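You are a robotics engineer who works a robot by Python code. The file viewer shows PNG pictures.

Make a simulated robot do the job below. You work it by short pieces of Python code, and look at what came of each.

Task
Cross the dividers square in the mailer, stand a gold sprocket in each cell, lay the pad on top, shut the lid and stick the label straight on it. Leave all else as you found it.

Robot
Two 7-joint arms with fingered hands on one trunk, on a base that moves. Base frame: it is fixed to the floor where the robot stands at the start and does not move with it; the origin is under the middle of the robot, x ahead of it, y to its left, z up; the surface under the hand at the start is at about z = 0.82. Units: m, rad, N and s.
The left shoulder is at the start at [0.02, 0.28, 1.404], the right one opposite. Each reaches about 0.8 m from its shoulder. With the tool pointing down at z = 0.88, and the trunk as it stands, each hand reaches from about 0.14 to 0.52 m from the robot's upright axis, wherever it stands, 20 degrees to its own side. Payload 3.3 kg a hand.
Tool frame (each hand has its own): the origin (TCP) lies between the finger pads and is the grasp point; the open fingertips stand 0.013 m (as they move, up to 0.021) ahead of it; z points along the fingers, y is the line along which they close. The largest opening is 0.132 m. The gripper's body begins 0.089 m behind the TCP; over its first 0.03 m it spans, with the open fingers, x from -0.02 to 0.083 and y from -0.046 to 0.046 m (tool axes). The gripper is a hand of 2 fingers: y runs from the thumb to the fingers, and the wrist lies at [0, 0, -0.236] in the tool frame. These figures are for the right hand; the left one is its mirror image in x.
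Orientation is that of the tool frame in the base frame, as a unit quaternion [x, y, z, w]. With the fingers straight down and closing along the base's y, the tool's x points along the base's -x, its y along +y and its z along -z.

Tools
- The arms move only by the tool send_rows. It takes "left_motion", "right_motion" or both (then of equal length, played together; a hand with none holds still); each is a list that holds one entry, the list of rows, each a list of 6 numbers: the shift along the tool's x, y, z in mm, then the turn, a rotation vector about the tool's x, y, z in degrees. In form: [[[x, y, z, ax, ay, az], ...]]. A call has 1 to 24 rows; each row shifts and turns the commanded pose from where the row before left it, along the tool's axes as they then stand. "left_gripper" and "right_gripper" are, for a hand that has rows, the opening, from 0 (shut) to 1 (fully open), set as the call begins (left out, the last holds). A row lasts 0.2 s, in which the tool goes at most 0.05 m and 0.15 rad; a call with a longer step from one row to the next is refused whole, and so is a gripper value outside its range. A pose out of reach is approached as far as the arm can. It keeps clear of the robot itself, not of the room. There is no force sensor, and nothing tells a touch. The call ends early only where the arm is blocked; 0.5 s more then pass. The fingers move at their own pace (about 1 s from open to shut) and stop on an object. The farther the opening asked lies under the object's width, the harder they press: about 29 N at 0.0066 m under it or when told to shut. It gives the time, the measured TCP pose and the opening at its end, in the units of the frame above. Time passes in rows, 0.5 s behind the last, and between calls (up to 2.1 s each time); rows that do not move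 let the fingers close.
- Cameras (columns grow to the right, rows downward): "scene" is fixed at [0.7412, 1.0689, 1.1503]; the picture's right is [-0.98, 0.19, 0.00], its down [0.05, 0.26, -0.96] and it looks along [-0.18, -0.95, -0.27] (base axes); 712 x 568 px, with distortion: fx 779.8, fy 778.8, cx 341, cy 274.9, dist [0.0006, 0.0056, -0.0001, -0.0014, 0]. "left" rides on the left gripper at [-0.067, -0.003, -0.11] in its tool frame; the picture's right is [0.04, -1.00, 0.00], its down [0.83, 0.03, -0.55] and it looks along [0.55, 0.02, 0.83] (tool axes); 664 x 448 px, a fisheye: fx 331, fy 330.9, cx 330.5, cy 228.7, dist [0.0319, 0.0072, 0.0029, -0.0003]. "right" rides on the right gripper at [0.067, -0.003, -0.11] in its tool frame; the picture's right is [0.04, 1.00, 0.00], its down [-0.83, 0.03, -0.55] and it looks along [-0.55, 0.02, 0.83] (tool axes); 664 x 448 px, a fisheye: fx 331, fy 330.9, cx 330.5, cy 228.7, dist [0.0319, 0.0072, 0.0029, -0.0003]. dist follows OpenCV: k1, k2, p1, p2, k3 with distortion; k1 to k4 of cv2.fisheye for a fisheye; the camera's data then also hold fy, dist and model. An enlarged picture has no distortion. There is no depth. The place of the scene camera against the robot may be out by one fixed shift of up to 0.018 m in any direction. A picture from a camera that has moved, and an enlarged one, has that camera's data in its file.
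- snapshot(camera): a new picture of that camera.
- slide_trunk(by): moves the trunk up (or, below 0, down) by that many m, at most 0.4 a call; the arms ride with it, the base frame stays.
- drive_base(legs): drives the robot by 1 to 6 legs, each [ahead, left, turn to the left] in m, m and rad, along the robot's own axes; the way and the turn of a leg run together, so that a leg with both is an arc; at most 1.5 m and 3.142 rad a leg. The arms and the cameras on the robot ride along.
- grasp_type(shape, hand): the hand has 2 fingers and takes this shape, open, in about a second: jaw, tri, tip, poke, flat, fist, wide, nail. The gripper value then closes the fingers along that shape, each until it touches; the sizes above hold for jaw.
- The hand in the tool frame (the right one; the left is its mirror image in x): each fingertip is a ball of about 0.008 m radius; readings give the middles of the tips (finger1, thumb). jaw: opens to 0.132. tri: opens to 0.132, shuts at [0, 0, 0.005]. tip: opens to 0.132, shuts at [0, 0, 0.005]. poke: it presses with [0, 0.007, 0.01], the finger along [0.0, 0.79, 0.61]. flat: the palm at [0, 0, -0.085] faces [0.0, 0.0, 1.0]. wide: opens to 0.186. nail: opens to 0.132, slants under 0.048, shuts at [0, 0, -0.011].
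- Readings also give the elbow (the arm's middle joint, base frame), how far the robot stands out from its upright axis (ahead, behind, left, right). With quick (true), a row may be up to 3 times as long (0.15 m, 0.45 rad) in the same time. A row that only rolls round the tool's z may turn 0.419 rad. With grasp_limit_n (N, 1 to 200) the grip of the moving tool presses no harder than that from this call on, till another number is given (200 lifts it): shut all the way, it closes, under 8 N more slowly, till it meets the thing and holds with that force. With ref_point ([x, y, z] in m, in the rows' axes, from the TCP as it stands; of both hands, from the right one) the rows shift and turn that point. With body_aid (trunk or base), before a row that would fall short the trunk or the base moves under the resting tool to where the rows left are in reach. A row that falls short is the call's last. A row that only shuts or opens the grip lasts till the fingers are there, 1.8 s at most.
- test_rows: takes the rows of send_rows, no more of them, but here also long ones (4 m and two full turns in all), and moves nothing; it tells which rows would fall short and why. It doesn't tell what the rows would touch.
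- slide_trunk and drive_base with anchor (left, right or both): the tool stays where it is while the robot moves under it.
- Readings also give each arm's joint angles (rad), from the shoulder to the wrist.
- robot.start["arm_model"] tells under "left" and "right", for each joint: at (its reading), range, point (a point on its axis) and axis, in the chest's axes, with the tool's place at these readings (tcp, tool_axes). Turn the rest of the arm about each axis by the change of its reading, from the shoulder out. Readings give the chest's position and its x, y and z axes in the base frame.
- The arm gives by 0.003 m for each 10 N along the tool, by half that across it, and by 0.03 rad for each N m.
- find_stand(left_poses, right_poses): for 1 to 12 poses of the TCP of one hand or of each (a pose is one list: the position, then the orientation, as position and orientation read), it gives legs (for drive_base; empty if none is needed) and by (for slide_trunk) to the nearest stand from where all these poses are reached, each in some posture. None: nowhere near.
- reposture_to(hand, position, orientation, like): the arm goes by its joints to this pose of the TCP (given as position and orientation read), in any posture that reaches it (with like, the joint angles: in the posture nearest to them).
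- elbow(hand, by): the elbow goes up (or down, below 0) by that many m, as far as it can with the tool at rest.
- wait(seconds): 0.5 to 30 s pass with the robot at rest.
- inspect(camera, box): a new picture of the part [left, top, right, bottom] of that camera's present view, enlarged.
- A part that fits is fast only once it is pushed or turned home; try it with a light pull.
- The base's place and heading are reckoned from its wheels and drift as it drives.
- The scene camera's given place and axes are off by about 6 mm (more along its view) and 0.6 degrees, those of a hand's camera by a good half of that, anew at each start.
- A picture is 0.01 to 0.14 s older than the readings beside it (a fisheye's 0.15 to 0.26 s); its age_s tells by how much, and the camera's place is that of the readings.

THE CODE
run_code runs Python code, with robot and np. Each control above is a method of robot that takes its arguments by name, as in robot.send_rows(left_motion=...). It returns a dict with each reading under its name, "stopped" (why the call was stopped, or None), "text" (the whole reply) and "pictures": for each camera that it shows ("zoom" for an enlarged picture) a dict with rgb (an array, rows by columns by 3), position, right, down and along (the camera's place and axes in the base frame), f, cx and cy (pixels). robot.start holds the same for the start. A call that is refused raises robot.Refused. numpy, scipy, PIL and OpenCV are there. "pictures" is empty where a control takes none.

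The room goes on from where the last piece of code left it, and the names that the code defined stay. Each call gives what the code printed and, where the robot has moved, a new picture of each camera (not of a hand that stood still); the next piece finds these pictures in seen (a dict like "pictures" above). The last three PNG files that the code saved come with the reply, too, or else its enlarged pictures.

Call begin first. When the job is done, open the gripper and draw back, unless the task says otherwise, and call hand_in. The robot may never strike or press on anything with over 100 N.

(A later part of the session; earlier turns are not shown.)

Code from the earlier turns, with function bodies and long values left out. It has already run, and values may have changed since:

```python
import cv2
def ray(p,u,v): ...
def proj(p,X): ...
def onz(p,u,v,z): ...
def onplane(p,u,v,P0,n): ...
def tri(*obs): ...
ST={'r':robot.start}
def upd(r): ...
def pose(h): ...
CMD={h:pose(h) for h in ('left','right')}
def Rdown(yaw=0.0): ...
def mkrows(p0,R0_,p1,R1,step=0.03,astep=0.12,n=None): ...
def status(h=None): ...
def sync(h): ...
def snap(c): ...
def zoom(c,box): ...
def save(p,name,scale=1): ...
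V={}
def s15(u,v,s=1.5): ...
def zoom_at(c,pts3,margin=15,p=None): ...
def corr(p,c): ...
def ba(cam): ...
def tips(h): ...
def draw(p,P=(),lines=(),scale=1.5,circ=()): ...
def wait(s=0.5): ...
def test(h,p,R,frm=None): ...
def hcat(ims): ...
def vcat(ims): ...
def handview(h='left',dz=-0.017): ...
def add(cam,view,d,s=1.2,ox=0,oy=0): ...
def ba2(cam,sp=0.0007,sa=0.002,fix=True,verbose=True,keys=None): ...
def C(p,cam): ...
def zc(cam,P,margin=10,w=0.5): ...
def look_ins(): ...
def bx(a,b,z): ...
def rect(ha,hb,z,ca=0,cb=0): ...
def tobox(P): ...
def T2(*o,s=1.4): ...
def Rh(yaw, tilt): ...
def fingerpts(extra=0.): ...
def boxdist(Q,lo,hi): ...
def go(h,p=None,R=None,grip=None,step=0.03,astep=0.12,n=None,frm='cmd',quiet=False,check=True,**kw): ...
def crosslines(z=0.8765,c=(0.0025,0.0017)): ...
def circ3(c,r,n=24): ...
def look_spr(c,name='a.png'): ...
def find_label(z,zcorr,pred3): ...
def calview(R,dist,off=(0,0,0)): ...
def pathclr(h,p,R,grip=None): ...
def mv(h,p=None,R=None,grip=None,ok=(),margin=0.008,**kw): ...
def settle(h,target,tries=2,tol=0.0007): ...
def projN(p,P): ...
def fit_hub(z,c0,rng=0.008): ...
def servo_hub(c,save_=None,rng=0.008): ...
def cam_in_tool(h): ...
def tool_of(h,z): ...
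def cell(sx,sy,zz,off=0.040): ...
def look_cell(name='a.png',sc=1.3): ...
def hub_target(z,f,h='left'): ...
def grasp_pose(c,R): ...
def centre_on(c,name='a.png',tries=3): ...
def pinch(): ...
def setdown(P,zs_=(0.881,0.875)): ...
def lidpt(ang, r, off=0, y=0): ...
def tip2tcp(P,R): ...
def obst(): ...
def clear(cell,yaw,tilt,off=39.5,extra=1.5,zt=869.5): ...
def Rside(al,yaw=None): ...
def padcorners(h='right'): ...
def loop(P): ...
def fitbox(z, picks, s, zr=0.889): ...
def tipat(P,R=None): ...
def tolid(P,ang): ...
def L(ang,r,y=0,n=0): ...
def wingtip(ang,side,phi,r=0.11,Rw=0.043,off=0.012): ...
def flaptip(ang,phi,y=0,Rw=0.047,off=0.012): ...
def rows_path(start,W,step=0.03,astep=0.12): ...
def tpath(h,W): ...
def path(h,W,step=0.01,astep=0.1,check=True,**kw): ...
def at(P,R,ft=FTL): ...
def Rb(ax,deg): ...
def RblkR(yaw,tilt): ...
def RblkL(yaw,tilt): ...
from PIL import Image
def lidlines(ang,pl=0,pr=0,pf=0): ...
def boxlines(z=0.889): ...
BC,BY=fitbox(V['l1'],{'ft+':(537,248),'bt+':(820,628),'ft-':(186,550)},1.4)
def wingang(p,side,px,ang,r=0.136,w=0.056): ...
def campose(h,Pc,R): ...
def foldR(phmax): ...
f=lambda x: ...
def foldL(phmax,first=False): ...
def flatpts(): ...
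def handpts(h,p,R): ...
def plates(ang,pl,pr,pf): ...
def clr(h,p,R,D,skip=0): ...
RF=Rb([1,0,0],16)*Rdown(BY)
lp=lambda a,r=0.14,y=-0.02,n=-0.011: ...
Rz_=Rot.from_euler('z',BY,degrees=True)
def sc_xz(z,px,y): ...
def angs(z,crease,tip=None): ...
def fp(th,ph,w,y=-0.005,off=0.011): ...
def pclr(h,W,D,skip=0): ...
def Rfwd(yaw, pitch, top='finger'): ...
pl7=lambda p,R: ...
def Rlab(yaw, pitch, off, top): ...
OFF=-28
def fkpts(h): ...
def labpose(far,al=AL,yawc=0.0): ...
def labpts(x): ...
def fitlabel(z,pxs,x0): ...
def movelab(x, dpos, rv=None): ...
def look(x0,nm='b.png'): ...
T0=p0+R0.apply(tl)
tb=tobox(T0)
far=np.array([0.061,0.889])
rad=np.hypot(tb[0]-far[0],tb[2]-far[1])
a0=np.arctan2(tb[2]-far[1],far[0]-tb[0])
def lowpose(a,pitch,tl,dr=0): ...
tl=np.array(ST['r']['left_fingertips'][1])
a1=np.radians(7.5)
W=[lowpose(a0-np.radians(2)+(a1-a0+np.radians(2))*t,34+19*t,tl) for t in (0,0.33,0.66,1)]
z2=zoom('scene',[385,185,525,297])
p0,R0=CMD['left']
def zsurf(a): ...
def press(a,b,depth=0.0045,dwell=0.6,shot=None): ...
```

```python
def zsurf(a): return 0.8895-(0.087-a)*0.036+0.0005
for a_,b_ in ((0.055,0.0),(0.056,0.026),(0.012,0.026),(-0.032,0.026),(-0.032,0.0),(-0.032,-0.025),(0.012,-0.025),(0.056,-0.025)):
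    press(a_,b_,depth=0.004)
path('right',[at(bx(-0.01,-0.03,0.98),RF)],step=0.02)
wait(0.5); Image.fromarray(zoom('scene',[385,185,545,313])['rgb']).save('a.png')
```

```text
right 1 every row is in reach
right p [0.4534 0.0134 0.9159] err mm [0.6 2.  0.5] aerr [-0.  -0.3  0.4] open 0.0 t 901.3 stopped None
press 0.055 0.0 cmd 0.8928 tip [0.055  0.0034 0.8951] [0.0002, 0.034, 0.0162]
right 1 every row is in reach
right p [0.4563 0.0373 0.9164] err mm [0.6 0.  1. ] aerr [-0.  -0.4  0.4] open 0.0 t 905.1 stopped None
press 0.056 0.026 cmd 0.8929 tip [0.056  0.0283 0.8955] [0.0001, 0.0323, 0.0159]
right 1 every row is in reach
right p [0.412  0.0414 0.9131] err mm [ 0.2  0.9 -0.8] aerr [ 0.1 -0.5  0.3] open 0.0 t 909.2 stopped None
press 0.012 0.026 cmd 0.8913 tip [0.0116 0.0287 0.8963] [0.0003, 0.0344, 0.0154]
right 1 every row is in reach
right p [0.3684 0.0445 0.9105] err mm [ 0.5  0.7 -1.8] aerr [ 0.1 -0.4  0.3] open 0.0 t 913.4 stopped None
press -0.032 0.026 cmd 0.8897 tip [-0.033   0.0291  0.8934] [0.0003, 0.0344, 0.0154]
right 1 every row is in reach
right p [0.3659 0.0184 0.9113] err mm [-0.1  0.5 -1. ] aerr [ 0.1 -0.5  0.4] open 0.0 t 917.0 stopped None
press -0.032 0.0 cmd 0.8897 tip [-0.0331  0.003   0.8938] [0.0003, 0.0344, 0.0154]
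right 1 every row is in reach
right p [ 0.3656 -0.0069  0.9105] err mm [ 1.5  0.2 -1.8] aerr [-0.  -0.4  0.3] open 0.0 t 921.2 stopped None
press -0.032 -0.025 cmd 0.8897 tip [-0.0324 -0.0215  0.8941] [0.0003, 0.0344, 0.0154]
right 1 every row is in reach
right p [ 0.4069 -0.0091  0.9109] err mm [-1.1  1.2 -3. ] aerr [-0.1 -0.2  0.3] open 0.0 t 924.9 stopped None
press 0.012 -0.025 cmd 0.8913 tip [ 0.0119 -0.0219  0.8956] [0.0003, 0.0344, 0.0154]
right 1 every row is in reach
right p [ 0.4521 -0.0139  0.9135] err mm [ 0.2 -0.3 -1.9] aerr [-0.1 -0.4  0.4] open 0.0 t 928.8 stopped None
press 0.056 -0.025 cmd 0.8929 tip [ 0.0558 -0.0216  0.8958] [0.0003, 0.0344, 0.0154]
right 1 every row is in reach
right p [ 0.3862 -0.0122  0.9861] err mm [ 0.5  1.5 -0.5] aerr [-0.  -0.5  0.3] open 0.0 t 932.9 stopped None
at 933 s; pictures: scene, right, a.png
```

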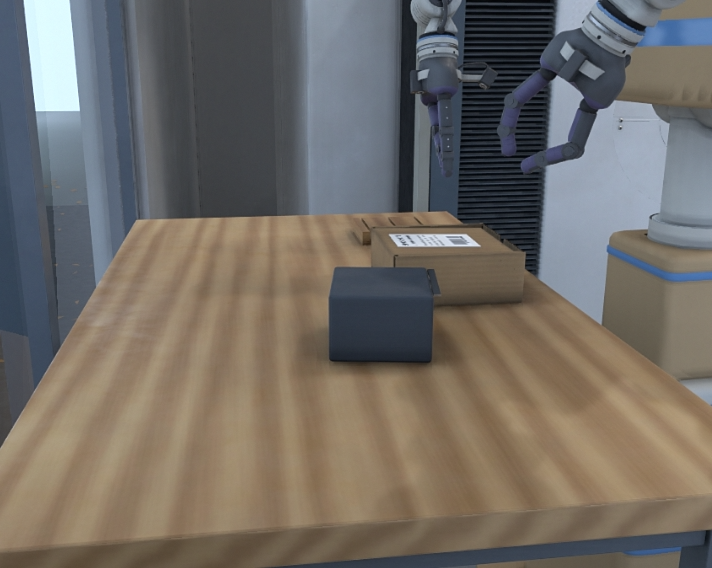

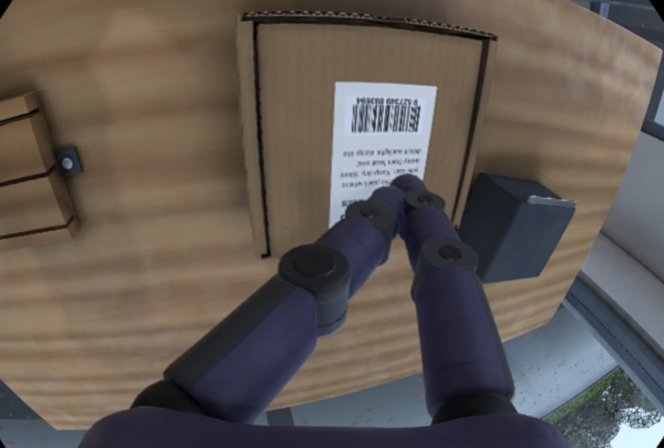

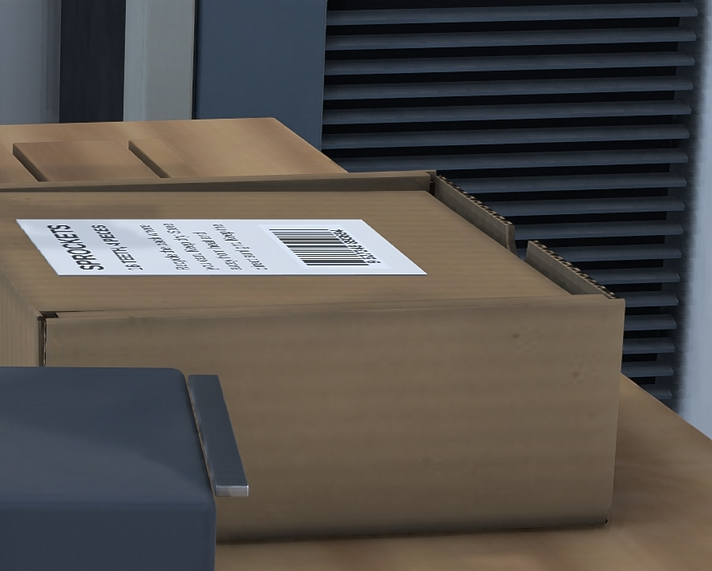

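```python
def sshot(): return zoom('scene',[385,200,535,320])['rgb'].copy()
A0=sshot()
path('right',[at(bx(0.012,0.0,0.915),RF)],step=0.02)
go('right',*at(bx(0.012,0.0,0.8952),RF),step=0.004,quiet=True); wait(0.5); print(tobox(tips('right')[0]))
go('right',*at(bx(0.007,0.0,0.8950),RF),step=0.001,quiet=True); wait(0.5); print(tobox(tips('right')[0]))
Image.fromarray(sshot()).save('b.png')
go('right',*at(bx(0.007,0.0,0.91),RF),step=0.005,quiet=True)
path('right',[at(bx(-0.01,-0.03,0.98),RF)],step=0.02); wait(0.5)
A1=sshot()
g0=cv2.cvtColor(A0,cv2.COLOR_RGB2GRAY); g1=cv2.cvtColor(A1,cv2.COLOR_RGB2GRAY)
Image.fromarray(np.dstack([g0,g1,g1])).save('a.png')
for nm,(u0,v0,u1,v1) in {'label':(40,155,470,230),'front notch':(500,150,660,260),'block':(150,310,290,470),'hinge':(30,250,90,300)}.items():
    m=cv2.matchTemplate(g1[max(v0-12,0):v1+12,max(u0-25,0):u1+25],g0[v0:v1,u0:u1],cv2.TM_CCOEFF_NORMED); k=np.unravel_index(m.argmax(),m.shape); print(nm,k[1]-25,k[0]-12,round(float(m.max()),3))
```

```text
right 1 every row is in reach
right p [0.411  0.0156 0.9192] err mm [ 1.1  1.  -2.4] aerr [ 0.1 -0.2  0.4] open 0.0 t 934.7 stopped None
[0.0115 0.0039 0.8964]
[0.0076 0.0036 0.8957]
right 1 every row is in reach
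right p [ 0.3855 -0.0134  0.9852] err mm [-0.2  0.3 -1.4] aerr [ 0.2 -0.4  0.3] open 0.0 t 940.9 stopped None
label 0 0 1.0
front notch 0 0 0.999
block 0 0 0.998
hinge 0 0 0.998
at 941 s; pictures: scene, b.png, a.png
```

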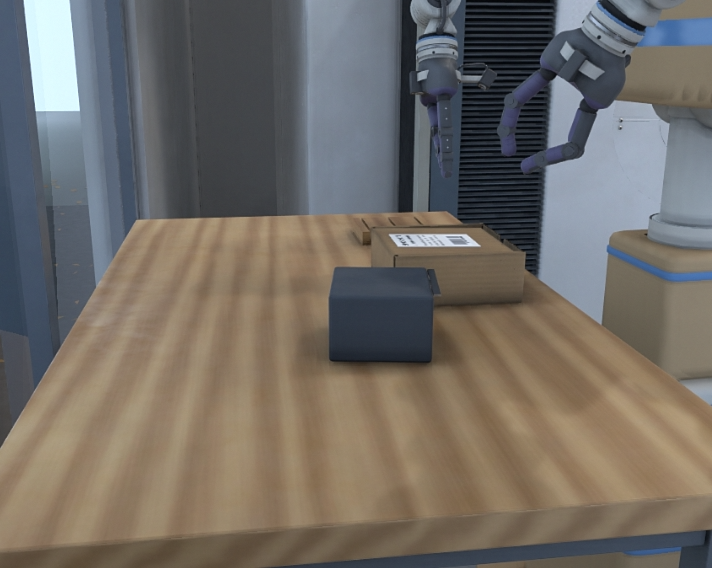

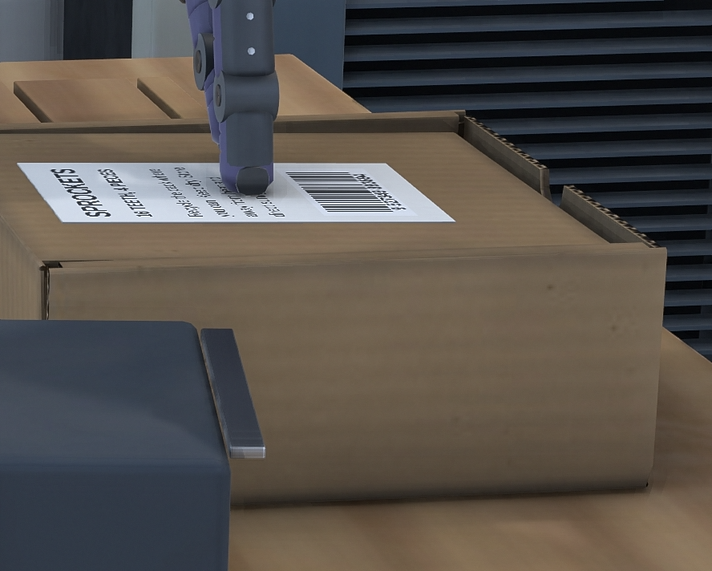

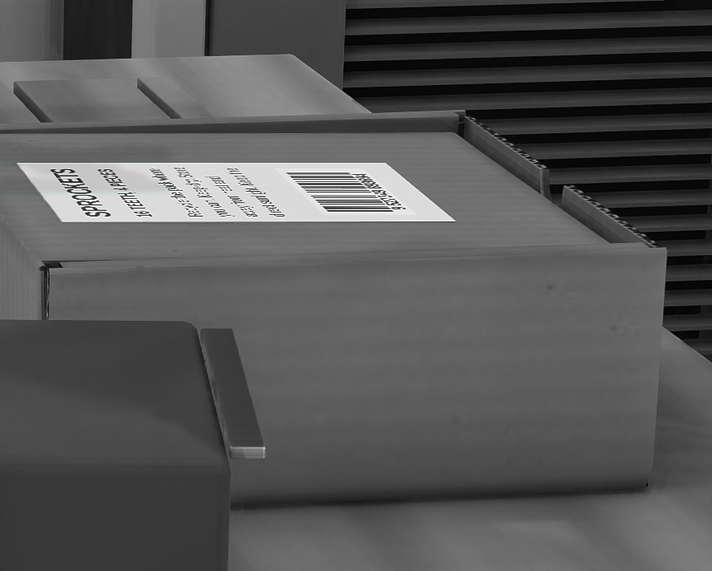

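```python
A0=sshot()
path('right',[at(bx(0.012,0.0,0.915),RF)],step=0.02)
go('right',*at(bx(0.012,0.0,0.8932),RF),step=0.004,quiet=True); wait(0.5); print(tobox(tips('right')[0]))
go('right',*at(bx(0.006,0.0,0.8930),RF),step=0.001,quiet=True); wait(0.5); print(tobox(tips('right')[0]))
go('right',*at(bx(0.007,0.0,0.91),RF),step=0.005,quiet=True)
path('right',[at(bx(-0.01,-0.03,0.98),RF)],step=0.02); wait(0.5)
A1=sshot()
g0=cv2.cvtColor(A0,cv2.COLOR_RGB2GRAY); g1=cv2.cvtColor(A1,cv2.COLOR_RGB2GRAY)
Image.fromarray(np.dstack([g0,g1,g1])).save('a.png')
for nm,(u0,v0,u1,v1) in {'label':(40,155,470,230),'front notch':(500,150,600,230),'block':(150,310,290,470),'hinge':(30,250,90,300)}.items():
    m=cv2.matchTemplate(g1[max(v0-12,0):v1+12,max(u0-25,0):u1+25],g0[v0:v1,u0:u1],cv2.TM_CCOEFF_NORMED); k=np.unravel_index(m.argmax(),m.shape); print(nm,k[1]-25,k[0]-12,round(float(m.max()),3))
```

```text
right 1 every row is in reach
right p [0.4099 0.0154 0.9187] err mm [ 0.   0.8 -2.9] aerr [-0.  -0.   0.2] open 0.0 t 942.5 stopped None
[0.0128 0.0042 0.8941]
[0.0089 0.0036 0.8949]
right 1 every row is in reach
right p [ 0.3874 -0.0137  0.9848] err mm [ 1.7 -0.  -1.8] aerr [ 0.1 -0.3  0.3] open 0.0 t 949.3 stopped None
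label 0 0 0.999
front notch 0 0 0.999
block 0 0 0.998
hinge 0 0 0.995
at 950 s; pictures: scene, a.png
```

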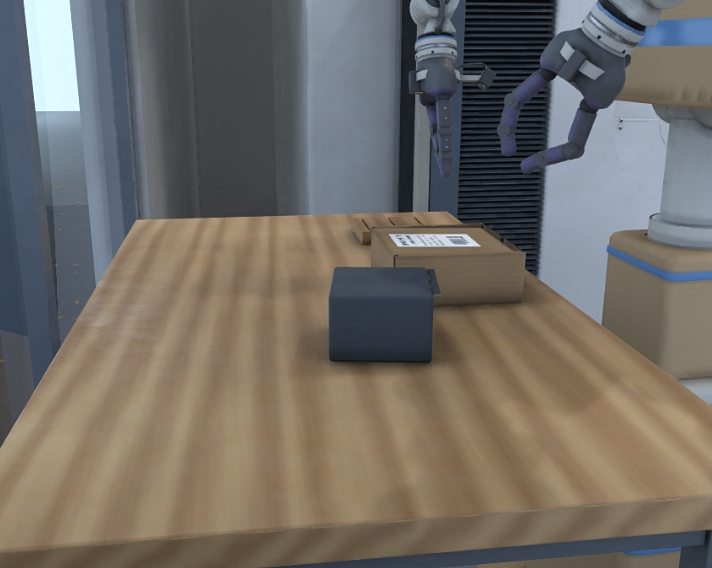

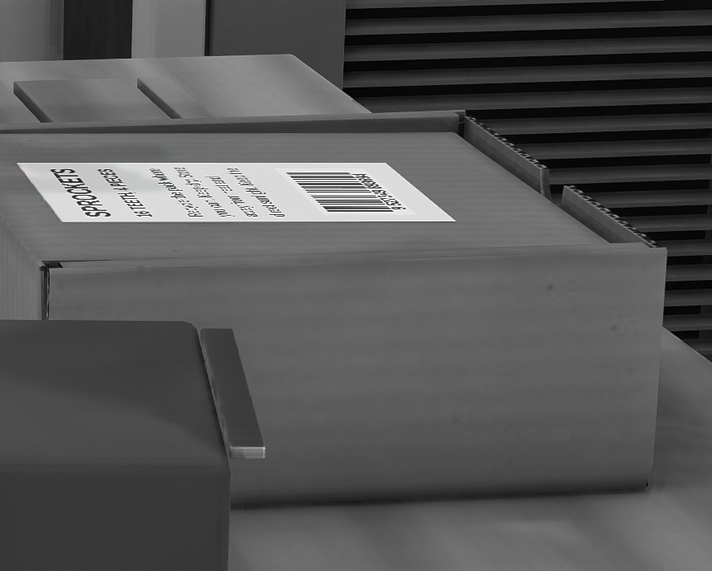

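```python
path('right',[(bx(-0.02,-0.06,1.05),Rb([1,0,0],14)*Rdown(BY))],step=0.025)
upd(robot.grasp_type(shape='jaw',hand='right'))
upd(robot.send_rows(right_motion=[[[0,0,0,0,0,0]]],right_gripper=1.0,left_motion=[[[0,0,0,0,0,0]]],left_gripper=1.0))
go('left',np.array([0.37,0.32,1.10]),Rfwd(-40,60,'finger'))
z=zc('right',[bx(a_,b,0.889) for a_ in (-0.1,0.1) for b in (-0.1,0.1)]); V['r7']=z
x0=np.r_[0.012,0.001,0.893,0,-2,0]; c=find_label(z,z,labpts(x0))
if c is not None:
    x,e=fitlabel(z,c,x0); print(x.round(4),e)
draw(z,scale=1.4).save('a.png')
go('right',np.array([0.35,-0.22,1.10]),Rb([1,0,0],10)*Rdown(0))
wait(3.0)
Image.fromarray(zoom('scene',[330,180,550,356])['rgb']).save('b.png'); status()
```

```text
right 1 every row is in reach
right p [ 0.3773 -0.0074  1.047 ] err mm [ 1.2  0.4 -3. ] aerr [ 0.  -0.3  0.1] open 0.0 t 950.9 stopped None
left p [0.3684 0.3198 1.098 ] err mm [-1.6 -0.2 -2. ] aerr [ 0.4 -0.1 -0.2] open 0.1314 t 955.2 stopped None
[ 0.012   0.0038  0.8939 -0.3632 -1.6164  0.3088] 0.16790031049603726
right p [ 0.3499 -0.2189  1.0956] err mm [-0.1  1.1 -4.4] aerr [ 0.  -0.1  0.2] open 0.1311 t 958.3 stopped None
left p [0.3674 0.321  1.0988] err mm [-2.6  1.  -1.2] aerr [ 0.6 -0.1 -0.2] open 0.1314 t 961.3 stopped None
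right p [ 0.3499 -0.2188  1.0956] err mm [-0.1  1.2 -4.4] aerr [ 0.1 -0.1  0.2] open 0.1311 t 961.3 stopped None
at 961 s; pictures: scene, right, left, a.png, b.png
```

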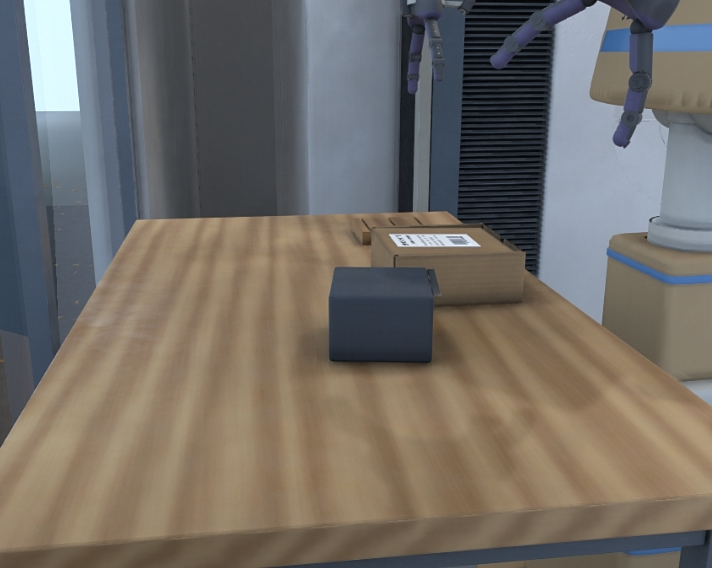

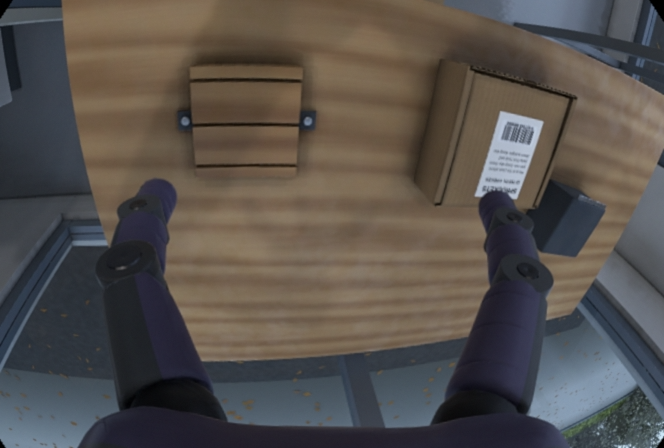

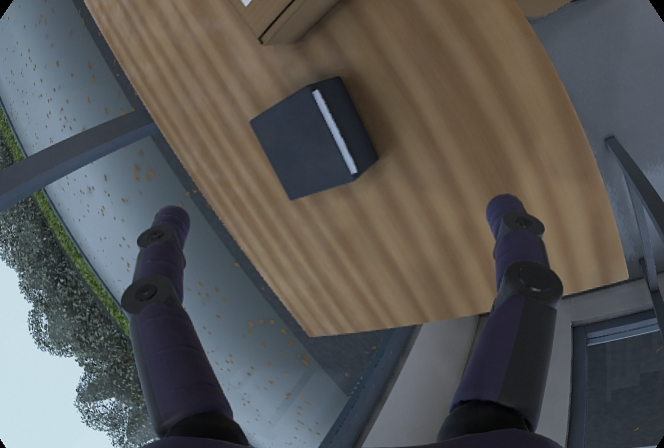

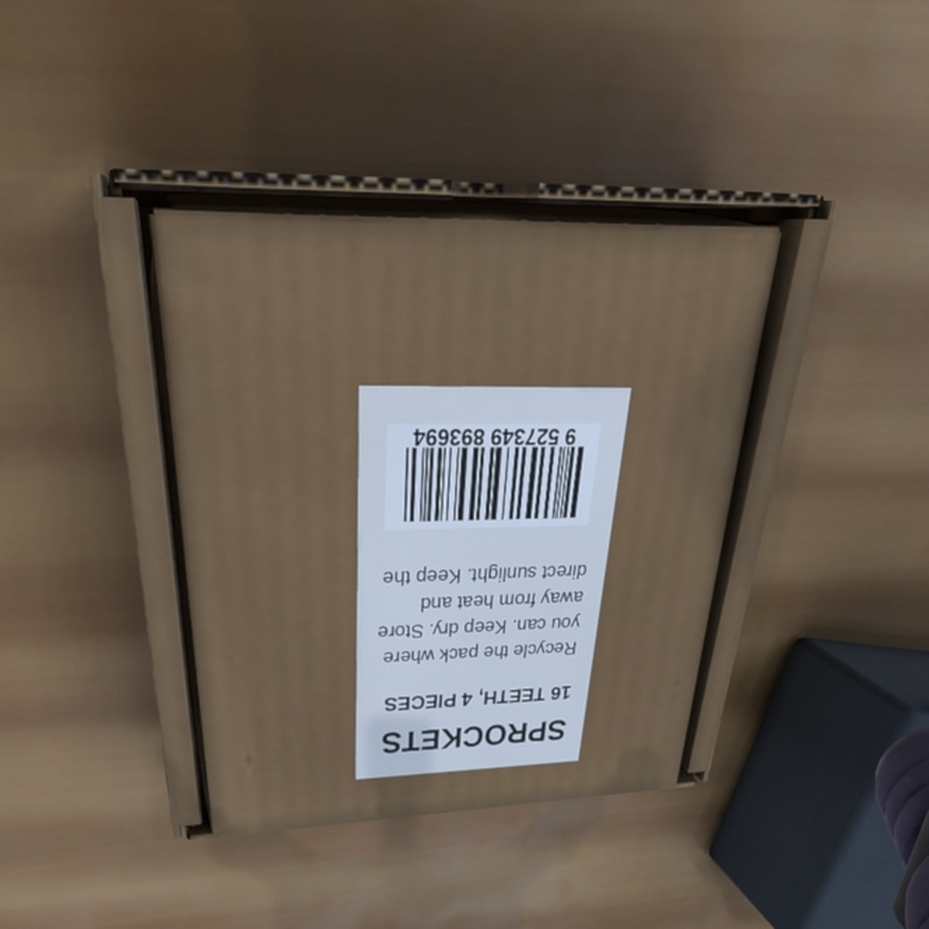

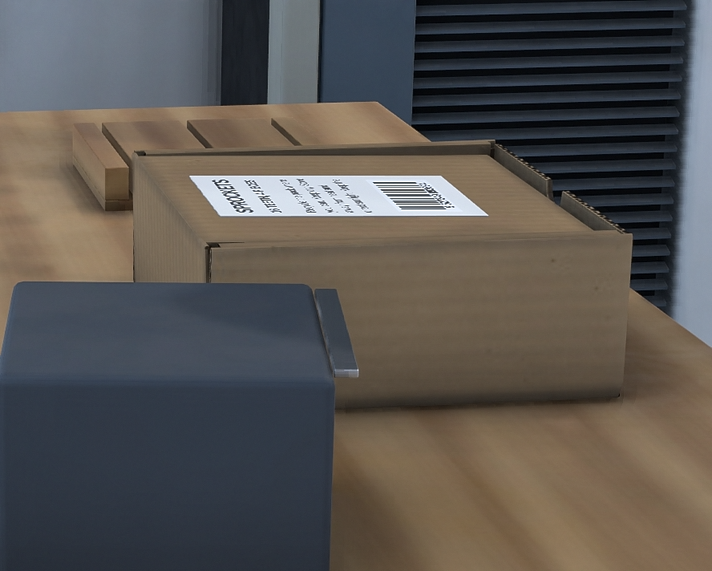

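```python
src=np.float32([(153,209),(780,227),(677,784),(212,833)]); dst=np.float32([(0,0),(166,0),(166,167),(0,167)])
H=cv2.getPerspectiveTransform(src,dst)
q=cv2.perspectiveTransform(np.float32([[(359,386),(631,388),(578,760),(356,779)]]),H)[0]; print(q.round(1))
print([round(float(np.degrees(np.arctan2(d[0],d[1]))),2) for d in (q[3]-q[0],q[2]-q[1])],[round(float(np.degrees(np.arctan2(-d[1],d[0]))),2) for d in (q[1]-q[0],q[2]-q[3])])
print(fitbox(V['r7'],{'ft-':(92,176),'ft+':(834,202),'bt+':(708,782),'bt-':(176,838)},1.4))
```

```text
[[ 49.3  37.6]
 [128.1  38.7]
 [126.  153.6]
 [ 47.8 152.7]]
[-0.73, -1.04] [-0.84, -0.69]
box [0.4006 0.052 ] -3.61860013869608 res mm [[2.1, 2.1], [1.7, -1.5], [-2.6, -2.8], [-1.2, 2.3]]
(array([0.4006, 0.052 , 0.    ]), -3.61860013869608)
at 961 s; pictures: none, as the robot has not moved
```

Request:
hand_in()

```text
Handed in.
```

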